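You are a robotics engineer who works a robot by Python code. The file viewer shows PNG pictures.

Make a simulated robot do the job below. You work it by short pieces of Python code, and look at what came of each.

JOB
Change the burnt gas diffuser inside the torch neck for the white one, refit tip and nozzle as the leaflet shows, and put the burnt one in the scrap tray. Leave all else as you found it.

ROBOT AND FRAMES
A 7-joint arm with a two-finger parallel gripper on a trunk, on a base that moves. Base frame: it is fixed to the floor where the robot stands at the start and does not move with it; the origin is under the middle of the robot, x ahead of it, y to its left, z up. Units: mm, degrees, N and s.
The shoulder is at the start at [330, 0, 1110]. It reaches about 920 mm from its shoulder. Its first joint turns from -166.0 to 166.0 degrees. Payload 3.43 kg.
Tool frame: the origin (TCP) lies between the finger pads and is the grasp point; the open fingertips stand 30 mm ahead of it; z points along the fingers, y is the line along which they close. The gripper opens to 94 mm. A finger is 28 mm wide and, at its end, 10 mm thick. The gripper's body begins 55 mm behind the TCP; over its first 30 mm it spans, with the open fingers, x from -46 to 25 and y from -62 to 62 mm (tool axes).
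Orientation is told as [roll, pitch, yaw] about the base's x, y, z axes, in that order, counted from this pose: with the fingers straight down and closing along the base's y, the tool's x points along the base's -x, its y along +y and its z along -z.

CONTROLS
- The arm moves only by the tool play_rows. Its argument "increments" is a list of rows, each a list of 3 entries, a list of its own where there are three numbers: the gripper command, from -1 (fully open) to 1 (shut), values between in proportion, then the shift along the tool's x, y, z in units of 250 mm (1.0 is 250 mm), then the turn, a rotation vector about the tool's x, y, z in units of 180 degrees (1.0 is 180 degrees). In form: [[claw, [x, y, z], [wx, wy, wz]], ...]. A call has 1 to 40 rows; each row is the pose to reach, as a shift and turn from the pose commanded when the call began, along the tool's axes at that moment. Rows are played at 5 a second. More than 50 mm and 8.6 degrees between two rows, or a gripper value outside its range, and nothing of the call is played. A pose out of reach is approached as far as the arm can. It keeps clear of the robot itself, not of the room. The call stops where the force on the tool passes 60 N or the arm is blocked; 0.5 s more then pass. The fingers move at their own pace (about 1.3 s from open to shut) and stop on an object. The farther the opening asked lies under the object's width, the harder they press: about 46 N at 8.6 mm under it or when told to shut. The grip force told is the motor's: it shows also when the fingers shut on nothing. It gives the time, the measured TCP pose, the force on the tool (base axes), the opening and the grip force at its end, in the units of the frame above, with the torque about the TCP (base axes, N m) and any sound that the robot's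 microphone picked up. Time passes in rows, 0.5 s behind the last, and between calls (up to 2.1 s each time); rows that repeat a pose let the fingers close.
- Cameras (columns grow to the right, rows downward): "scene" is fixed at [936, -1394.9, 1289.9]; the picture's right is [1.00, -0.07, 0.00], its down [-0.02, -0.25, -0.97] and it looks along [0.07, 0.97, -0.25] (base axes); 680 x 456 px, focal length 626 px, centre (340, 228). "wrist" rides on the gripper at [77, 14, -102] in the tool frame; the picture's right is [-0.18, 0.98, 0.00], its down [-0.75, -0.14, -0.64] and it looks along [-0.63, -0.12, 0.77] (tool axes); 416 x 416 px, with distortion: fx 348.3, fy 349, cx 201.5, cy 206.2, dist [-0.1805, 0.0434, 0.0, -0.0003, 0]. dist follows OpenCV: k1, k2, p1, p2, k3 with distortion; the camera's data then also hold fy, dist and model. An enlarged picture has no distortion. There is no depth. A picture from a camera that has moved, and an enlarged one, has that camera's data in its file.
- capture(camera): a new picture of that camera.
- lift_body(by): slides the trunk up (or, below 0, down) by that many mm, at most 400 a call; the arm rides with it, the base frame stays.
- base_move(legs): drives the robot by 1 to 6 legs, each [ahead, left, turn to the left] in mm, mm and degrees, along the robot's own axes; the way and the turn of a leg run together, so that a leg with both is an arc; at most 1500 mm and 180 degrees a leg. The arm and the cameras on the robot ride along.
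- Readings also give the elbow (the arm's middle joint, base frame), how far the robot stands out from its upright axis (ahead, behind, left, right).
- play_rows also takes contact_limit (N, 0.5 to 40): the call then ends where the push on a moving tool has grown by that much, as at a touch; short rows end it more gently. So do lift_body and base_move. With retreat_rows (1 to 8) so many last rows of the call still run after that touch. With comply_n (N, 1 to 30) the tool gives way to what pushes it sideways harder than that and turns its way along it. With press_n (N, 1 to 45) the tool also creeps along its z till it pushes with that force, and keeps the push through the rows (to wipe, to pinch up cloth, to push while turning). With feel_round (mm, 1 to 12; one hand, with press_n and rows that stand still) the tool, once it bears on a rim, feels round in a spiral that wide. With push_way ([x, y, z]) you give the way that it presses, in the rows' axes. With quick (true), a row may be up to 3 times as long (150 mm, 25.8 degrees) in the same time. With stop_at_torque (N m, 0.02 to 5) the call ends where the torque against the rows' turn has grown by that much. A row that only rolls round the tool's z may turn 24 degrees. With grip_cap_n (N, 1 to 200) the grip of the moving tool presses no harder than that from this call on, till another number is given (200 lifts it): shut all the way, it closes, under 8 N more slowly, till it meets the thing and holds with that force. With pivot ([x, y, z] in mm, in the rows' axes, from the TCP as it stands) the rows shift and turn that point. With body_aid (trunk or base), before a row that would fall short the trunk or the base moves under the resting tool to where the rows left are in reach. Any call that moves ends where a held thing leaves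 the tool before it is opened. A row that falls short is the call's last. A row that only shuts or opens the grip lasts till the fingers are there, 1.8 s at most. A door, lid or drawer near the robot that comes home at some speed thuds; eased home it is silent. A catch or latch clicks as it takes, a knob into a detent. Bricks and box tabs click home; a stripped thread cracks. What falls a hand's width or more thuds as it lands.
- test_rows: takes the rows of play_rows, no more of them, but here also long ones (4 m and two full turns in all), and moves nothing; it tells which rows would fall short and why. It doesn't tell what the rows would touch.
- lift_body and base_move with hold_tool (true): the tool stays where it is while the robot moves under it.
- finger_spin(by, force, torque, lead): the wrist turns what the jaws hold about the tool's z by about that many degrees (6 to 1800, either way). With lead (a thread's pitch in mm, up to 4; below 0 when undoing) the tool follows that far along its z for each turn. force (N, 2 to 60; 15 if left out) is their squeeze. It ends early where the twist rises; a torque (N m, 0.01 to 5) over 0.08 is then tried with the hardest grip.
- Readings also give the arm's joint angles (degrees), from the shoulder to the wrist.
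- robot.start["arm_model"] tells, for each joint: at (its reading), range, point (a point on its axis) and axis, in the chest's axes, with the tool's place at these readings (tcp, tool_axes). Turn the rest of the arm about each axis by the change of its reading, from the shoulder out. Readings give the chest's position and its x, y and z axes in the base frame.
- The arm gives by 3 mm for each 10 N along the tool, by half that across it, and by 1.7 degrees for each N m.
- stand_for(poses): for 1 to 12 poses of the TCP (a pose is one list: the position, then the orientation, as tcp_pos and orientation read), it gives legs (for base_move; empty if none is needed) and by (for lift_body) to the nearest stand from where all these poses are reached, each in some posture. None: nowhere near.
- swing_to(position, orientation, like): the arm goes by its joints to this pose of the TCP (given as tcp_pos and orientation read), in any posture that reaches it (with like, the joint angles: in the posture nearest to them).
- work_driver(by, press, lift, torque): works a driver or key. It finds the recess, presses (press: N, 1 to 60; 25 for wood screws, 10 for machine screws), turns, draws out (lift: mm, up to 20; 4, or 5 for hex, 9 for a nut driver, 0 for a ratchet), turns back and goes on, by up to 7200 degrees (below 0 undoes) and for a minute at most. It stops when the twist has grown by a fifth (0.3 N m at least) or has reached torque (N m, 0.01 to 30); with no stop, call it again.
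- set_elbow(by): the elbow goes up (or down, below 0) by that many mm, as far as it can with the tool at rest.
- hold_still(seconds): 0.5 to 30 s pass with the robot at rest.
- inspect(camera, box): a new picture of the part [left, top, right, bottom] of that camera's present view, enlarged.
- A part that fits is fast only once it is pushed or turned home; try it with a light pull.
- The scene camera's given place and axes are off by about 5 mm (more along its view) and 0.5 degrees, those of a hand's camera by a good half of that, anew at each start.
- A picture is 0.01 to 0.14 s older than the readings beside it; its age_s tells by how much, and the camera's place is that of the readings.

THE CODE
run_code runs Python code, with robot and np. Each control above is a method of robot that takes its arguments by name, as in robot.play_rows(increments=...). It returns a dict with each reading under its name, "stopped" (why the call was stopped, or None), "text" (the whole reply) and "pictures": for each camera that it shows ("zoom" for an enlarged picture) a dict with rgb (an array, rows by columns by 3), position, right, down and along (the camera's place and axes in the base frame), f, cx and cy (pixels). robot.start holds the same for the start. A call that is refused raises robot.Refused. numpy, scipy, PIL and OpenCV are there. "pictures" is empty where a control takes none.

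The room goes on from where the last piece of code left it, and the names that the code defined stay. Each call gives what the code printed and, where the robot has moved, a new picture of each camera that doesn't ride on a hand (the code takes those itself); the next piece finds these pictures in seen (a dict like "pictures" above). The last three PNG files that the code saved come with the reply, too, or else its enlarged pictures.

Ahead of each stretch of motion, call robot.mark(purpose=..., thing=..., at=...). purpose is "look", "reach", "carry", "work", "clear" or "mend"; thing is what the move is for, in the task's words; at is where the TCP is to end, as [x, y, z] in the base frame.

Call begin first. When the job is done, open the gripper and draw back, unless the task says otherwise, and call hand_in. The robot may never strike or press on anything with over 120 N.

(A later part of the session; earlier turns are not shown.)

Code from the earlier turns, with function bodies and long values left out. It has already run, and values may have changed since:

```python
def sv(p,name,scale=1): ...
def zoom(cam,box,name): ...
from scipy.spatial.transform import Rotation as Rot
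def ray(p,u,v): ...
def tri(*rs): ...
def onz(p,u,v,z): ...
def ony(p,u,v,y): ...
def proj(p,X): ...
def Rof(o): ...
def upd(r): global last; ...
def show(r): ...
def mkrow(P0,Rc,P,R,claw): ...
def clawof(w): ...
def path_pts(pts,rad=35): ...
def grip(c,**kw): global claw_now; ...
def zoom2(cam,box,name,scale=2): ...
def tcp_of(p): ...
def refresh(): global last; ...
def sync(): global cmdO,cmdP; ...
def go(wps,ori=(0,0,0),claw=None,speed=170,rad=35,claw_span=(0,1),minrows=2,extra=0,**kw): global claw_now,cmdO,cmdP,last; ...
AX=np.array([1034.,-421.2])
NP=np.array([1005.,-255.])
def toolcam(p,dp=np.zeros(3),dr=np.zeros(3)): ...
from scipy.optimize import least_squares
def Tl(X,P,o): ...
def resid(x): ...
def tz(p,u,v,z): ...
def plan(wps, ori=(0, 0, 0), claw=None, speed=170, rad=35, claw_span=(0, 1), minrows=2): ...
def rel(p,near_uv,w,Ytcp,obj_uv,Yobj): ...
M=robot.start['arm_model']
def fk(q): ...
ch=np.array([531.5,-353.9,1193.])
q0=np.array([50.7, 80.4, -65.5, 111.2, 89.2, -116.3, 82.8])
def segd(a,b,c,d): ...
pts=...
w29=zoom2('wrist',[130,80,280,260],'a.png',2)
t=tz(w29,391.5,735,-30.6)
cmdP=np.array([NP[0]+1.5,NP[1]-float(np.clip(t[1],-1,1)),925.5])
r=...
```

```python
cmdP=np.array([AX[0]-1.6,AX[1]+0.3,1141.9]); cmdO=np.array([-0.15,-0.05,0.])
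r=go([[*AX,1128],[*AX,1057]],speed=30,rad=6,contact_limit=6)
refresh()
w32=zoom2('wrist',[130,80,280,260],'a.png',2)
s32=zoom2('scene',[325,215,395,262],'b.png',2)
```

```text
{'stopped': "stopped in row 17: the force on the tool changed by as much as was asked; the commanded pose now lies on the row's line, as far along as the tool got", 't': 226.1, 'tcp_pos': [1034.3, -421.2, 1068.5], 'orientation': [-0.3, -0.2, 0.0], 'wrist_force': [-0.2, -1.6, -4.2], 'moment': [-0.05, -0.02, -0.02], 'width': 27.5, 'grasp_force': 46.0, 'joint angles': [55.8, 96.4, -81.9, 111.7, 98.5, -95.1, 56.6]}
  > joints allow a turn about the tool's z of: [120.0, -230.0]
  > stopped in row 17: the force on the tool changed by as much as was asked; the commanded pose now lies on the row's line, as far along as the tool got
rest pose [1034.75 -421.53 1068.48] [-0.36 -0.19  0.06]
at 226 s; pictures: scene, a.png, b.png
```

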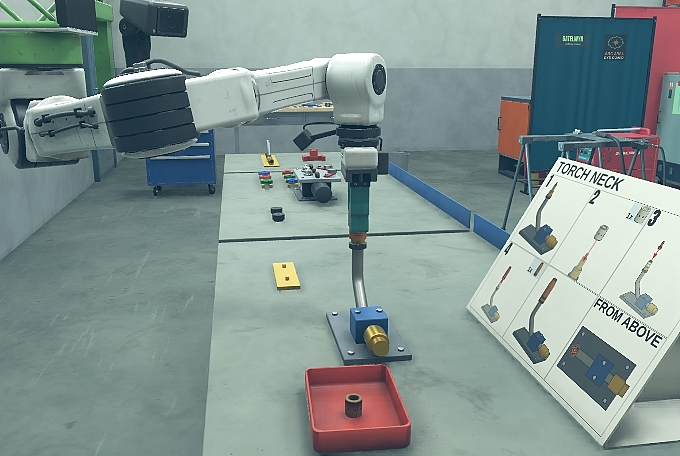

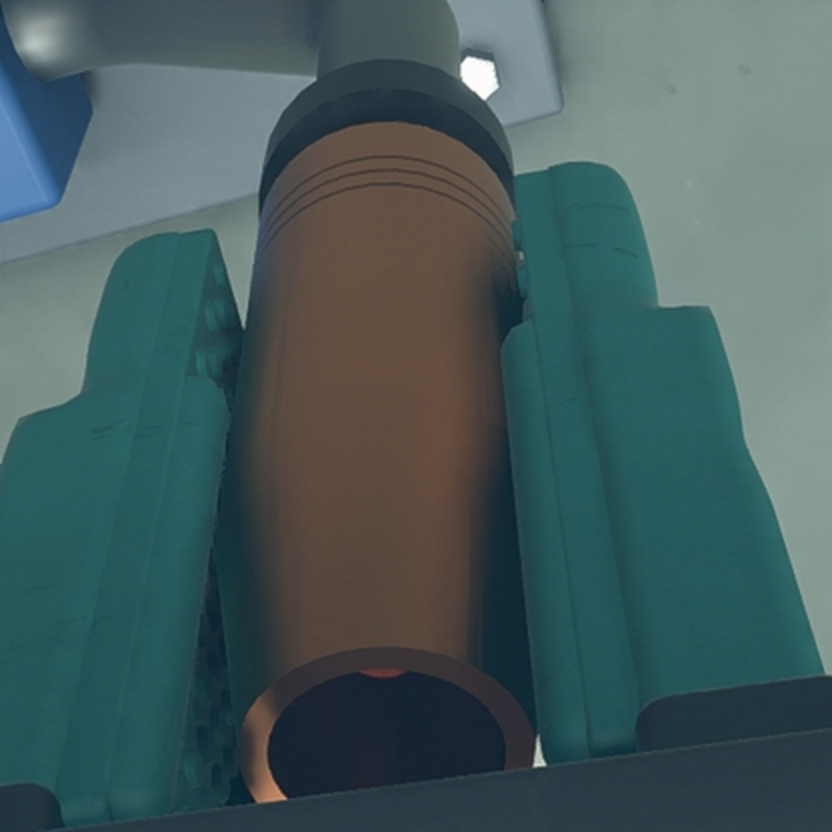

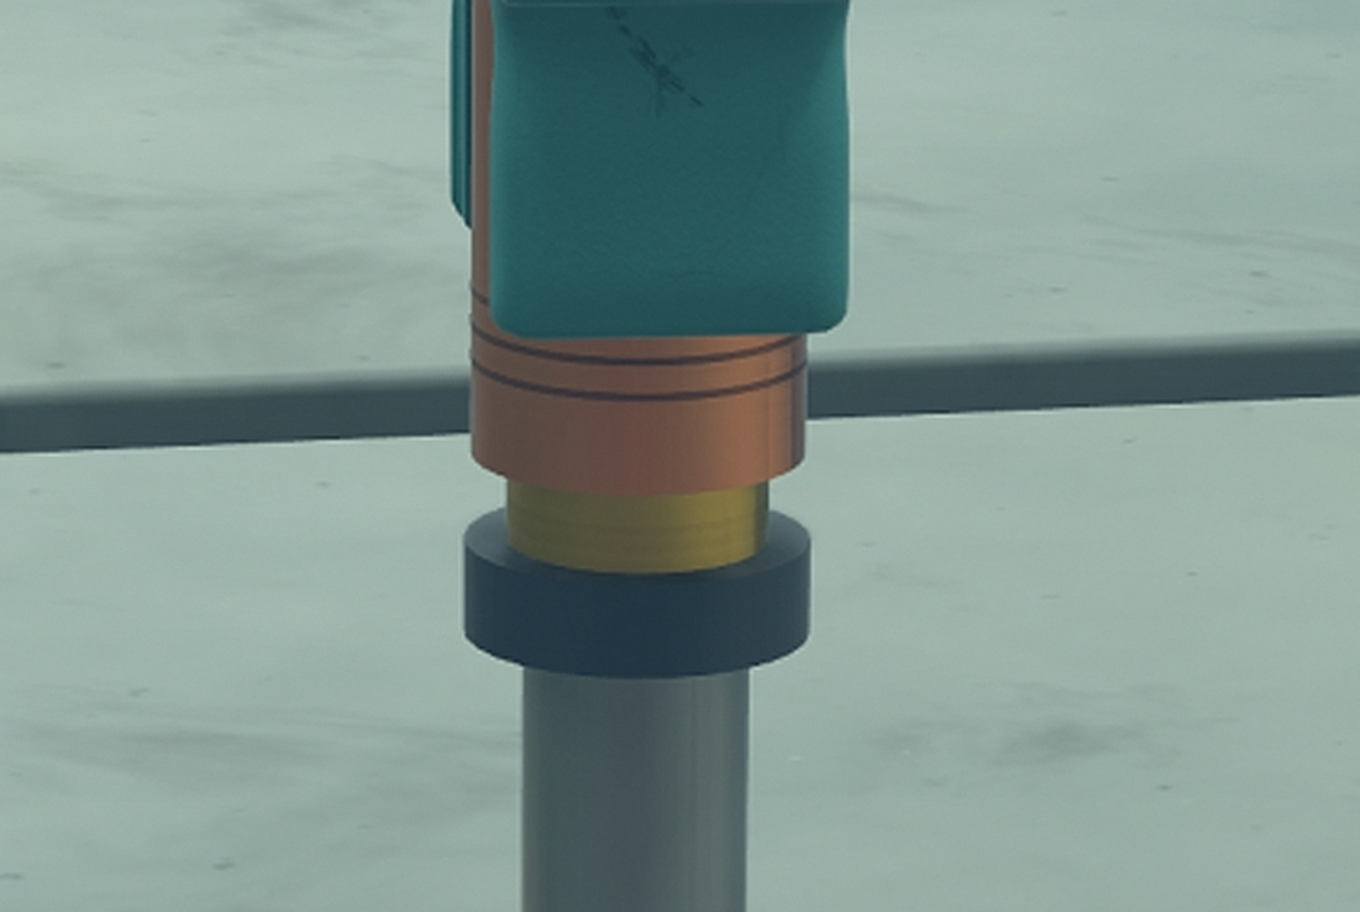

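```python
cmdP=np.array([*AX,1069.0])
robot.mark(purpose='work',thing='nozzle',at=[1034,-421.2,1060.5])
r=go([[AX[0],AX[1]-0.2,1050]],speed=12,contact_limit=34)
refresh()
w33=zoom2('wrist',[130,80,280,260],'a.png',2)
s33=zoom2('scene',[325,215,395,262],'b.png',2)
```

```text
{'stopped': None, 't': 228.4, 'tcp_pos': [1035.0, -421.3, 1059.9], 'orientation': [0.1, -0.3, 0.0], 'wrist_force': [-0.6, -2.5, 19.3], 'moment': [-0.05, 0.15, 0.02], 'width': 27.5, 'grasp_force': 46.4, 'joint angles': [55.8, 95.4, -82.5, 111.8, 97.6, -94.8, 56.6]}
  > joints allow a turn about the tool's z of: [120.0, -230.0]
  > heard: snap
rest pose [1034.56 -421.96 1058.79] [-0.14 -0.16 -0.11]
at 228 s; pictures: scene, a.png, b.png
```

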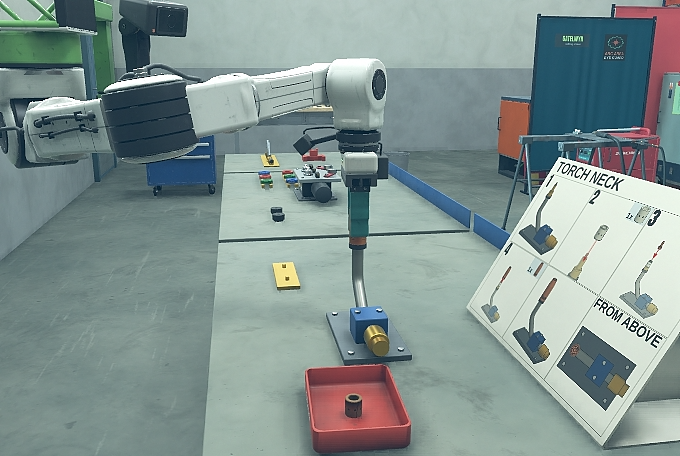

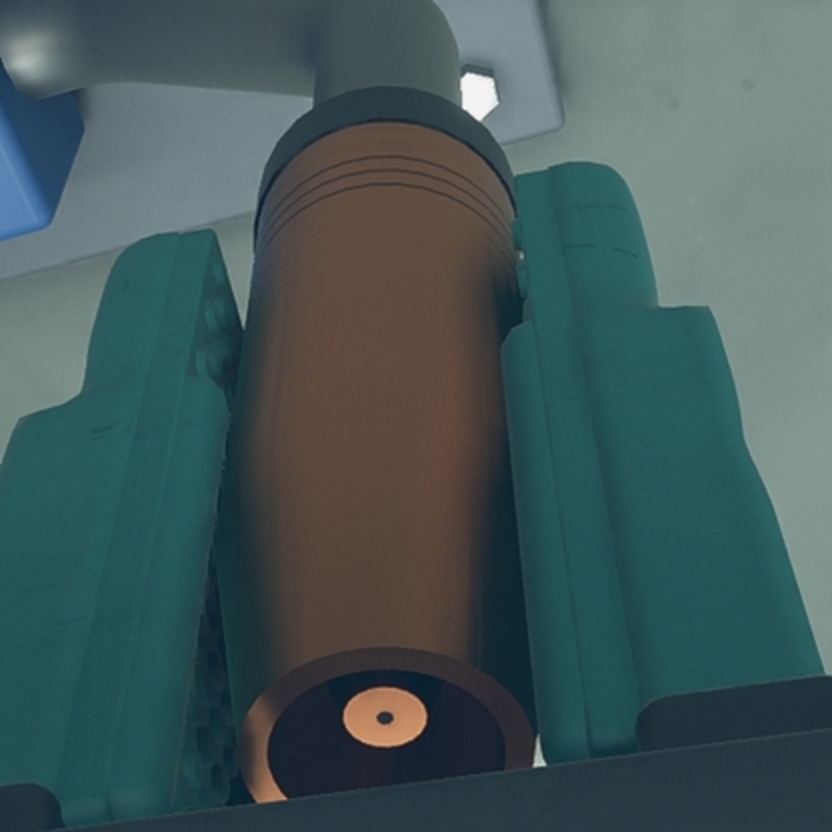

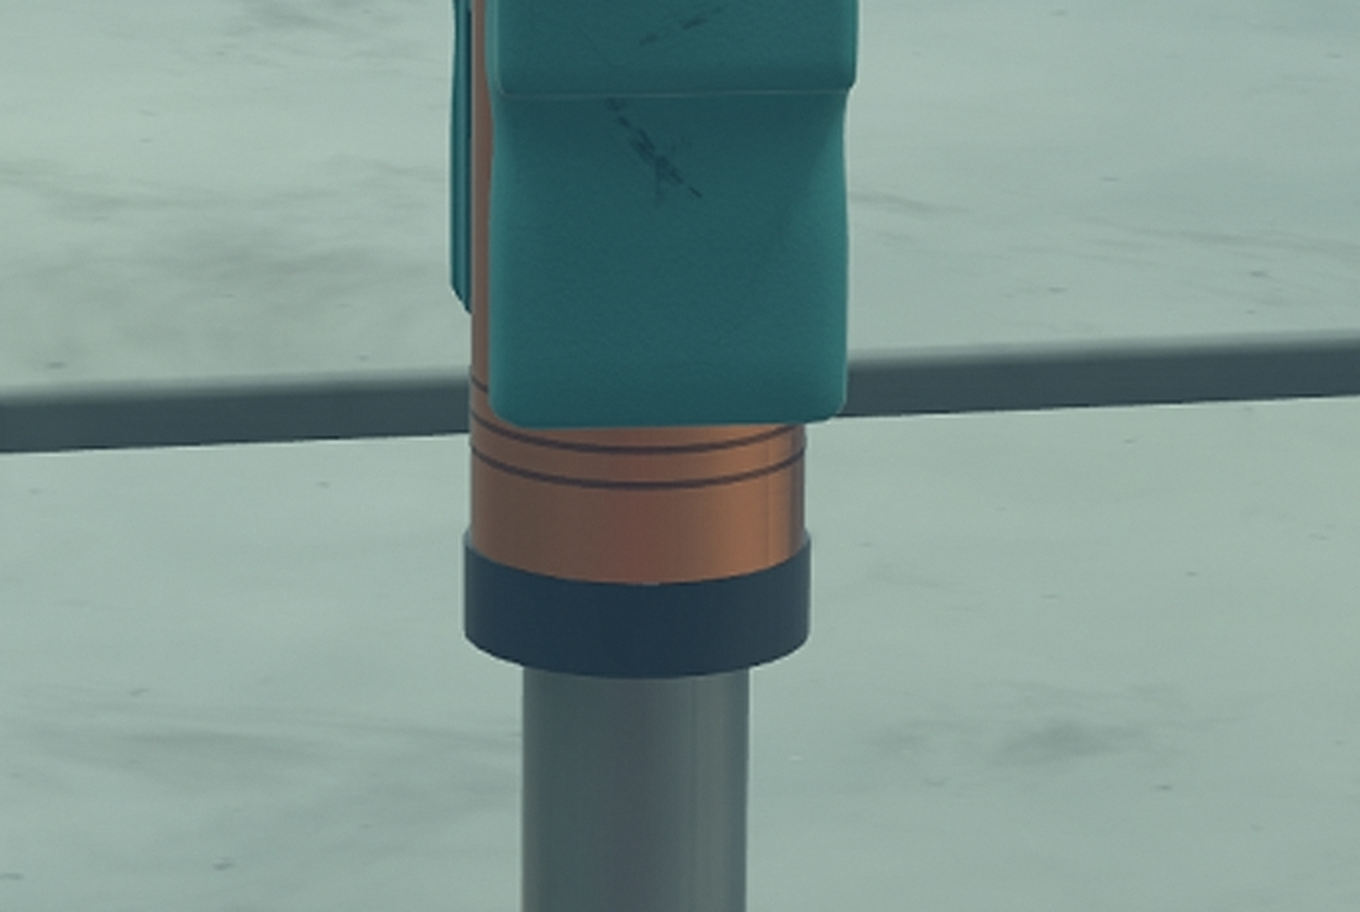

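```python
r=go([[AX[0],AX[1]-0.2,1061.8]],speed=9,extra=2,contact_limit=26)
s34=zoom2('scene',[325,215,395,262],'b.png',2)
```

```text
{'stopped': None, 't': 230.8, 'tcp_pos': [1035.2, -421.3, 1059.9], 'orientation': [-0.1, 0.0, 0.0], 'wrist_force': [-1.2, -2.0, -7.8], 'moment': [-0.05, -0.06, -0.02], 'width': 27.5, 'grasp_force': 46.1, 'joint angles': [55.8, 95.4, -82.3, 111.7, 97.8, -95.1, 56.6]}
  > mean force: [-1.23, -2.51, -7.23]
  > joints allow a turn about the tool's z of: [120.0, -230.0]
at 231 s; pictures: scene, b.png
```

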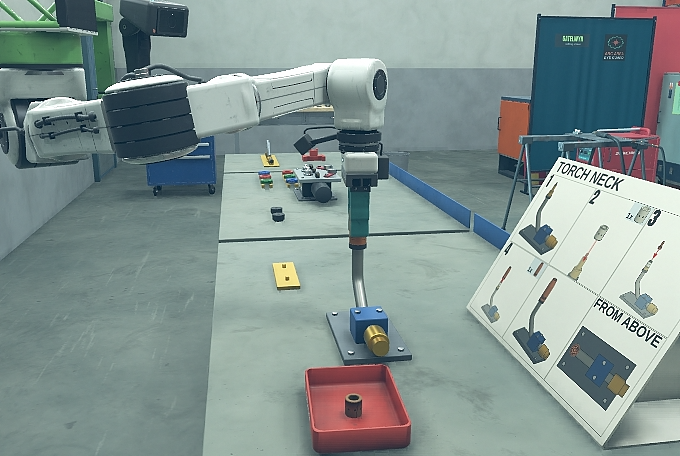

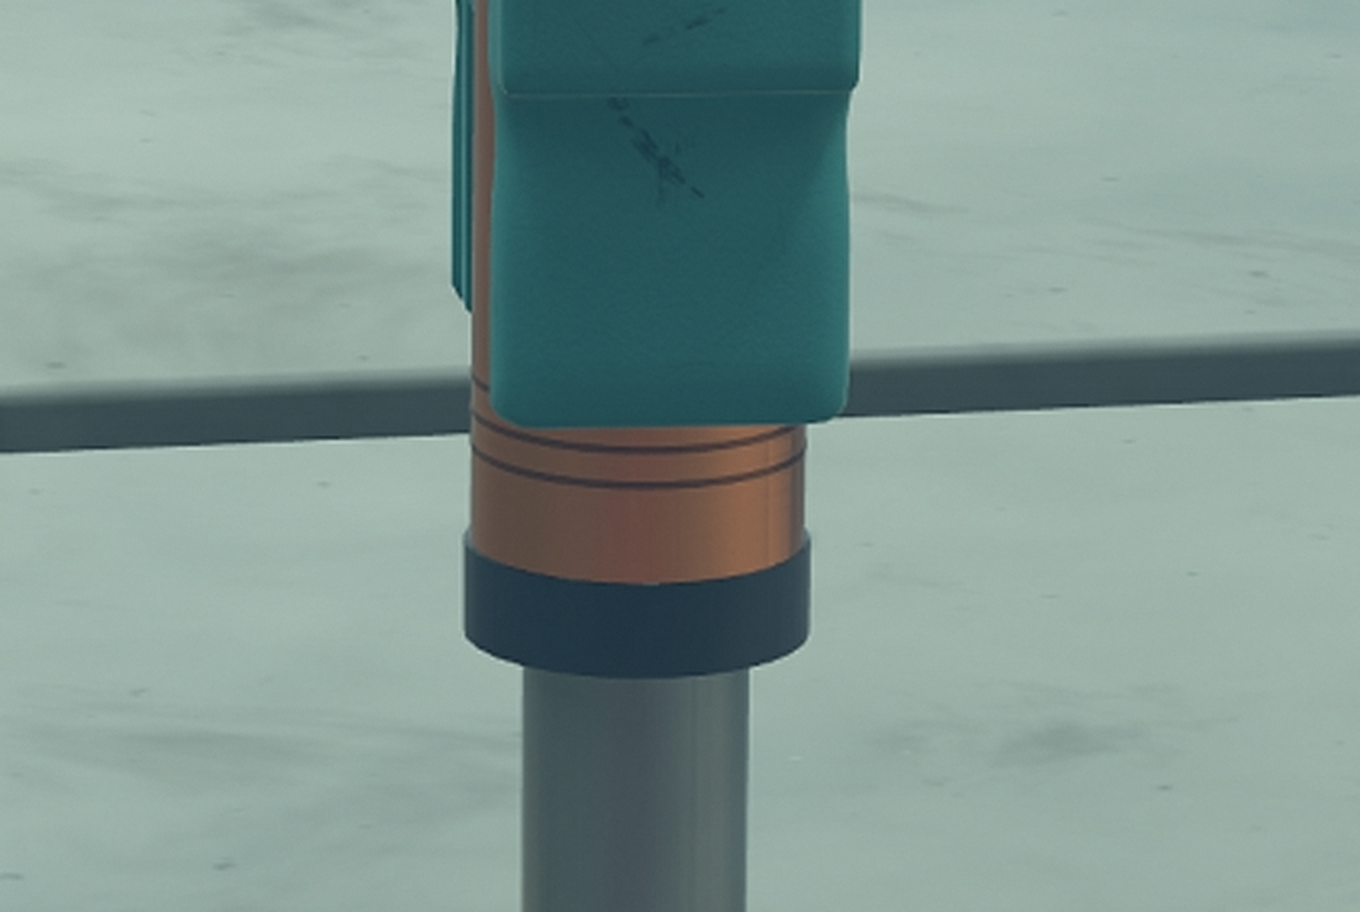

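```python
robot.mark(purpose='clear',thing='nozzle',at=[920,-421,1180])
r=grip(clawof(50))
r=go([[*AX,1180],[920,-421,1180]],claw=-1,claw_span=(0,0.6),speed=160,rad=45)
a=zoom2('scene',[320,188,400,262],'a.png',1)
b=zoom2('scene',[230,180,480,456],'b.png',2)
c=zoom2('scene',[240,135,370,230],'c.png',1)
```

```text
{'stopped': None, 't': 232.4, 'tcp_pos': [1035.5, -421.5, 1059.6], 'orientation': [-0.1, 0.0, 0.0], 'wrist_force': [0.0, -0.5, 0.3], 'moment': [-0.01, 0.0, -0.01], 'width': 50.7, 'grasp_force': 0.1, 'joint angles': [55.7, 95.3, -82.3, 111.6, 97.8, -95.1, 56.5]}
{'stopped': None, 't': 234.7, 'tcp_pos': [919.8, -422.8, 1178.1], 'orientation': [0.1, -0.2, 0.1], 'wrist_force': [0.1, -0.7, 0.1], 'moment': [0.01, 0.02, 0.0], 'width': 93.6, 'grasp_force': 0.1, 'joint angles': [68.6, 106.6, -64.6, 126.6, 118.6, -99.1, 64.0]}
  > joints allow a turn about the tool's z of: [70.0, -240.0]
at 235 s; pictures: scene, a.png, b.png, c.png
```

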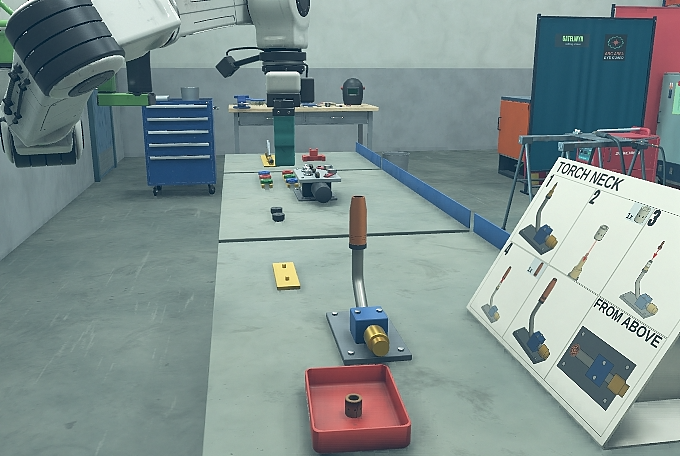

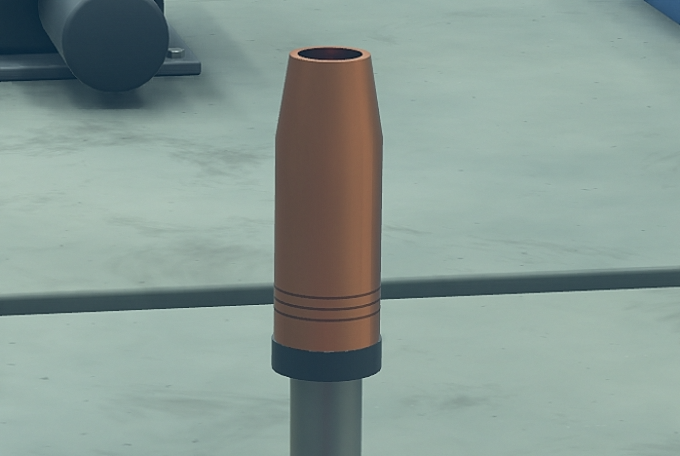

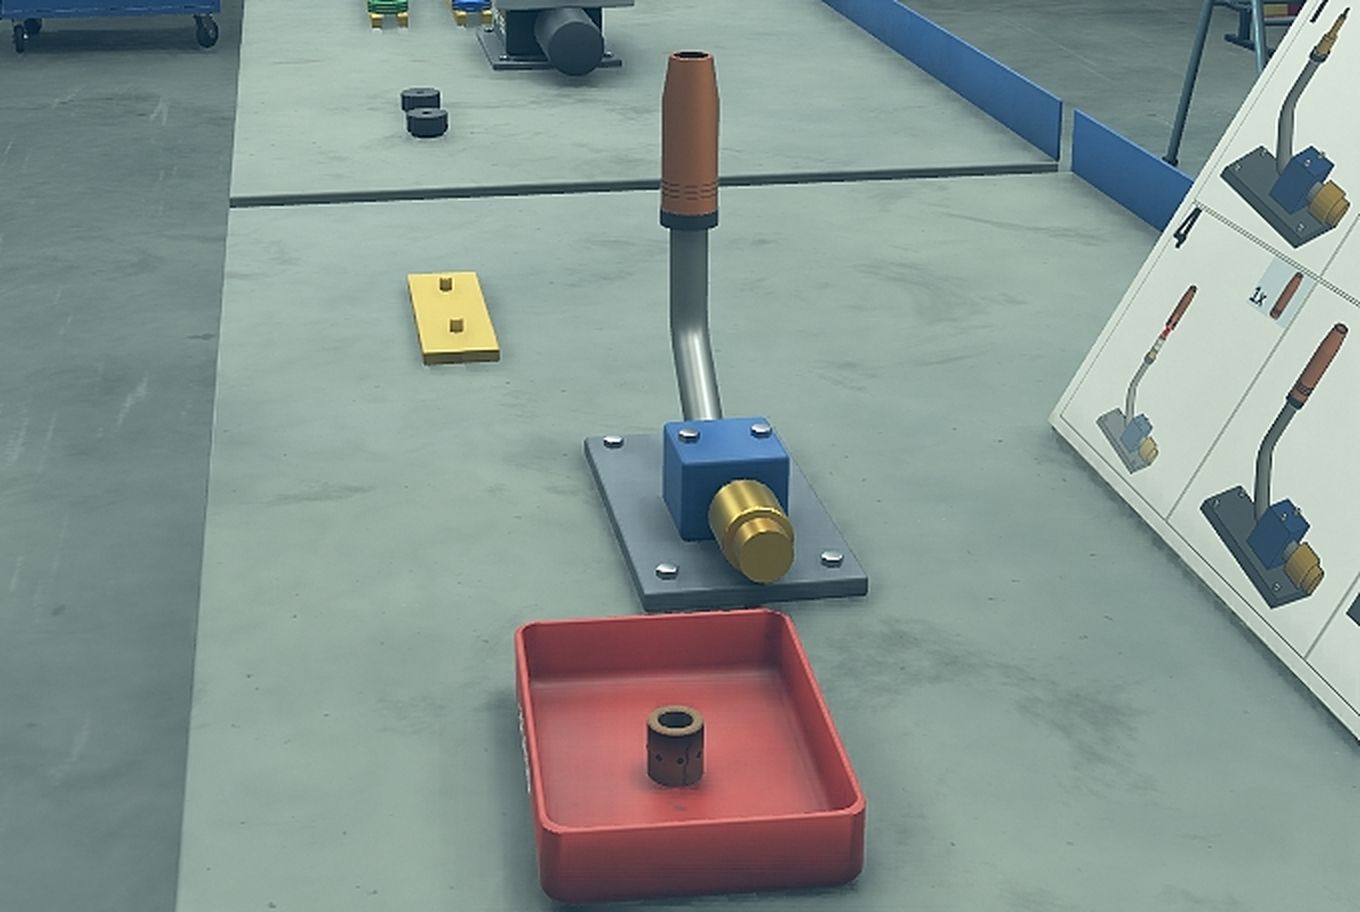

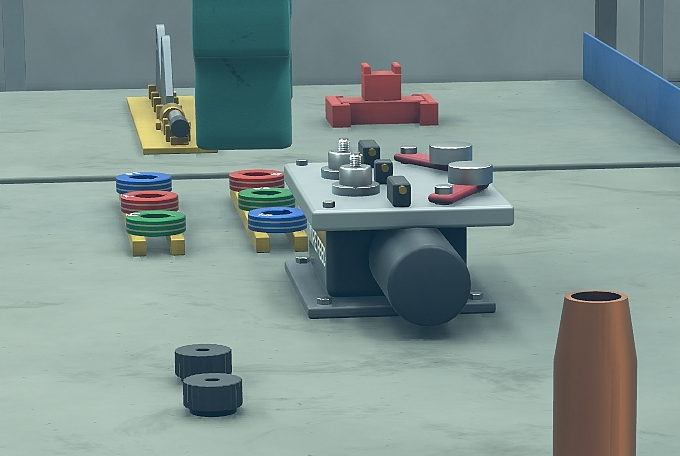

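Request:
hand_in()

```text
Handed in.
```

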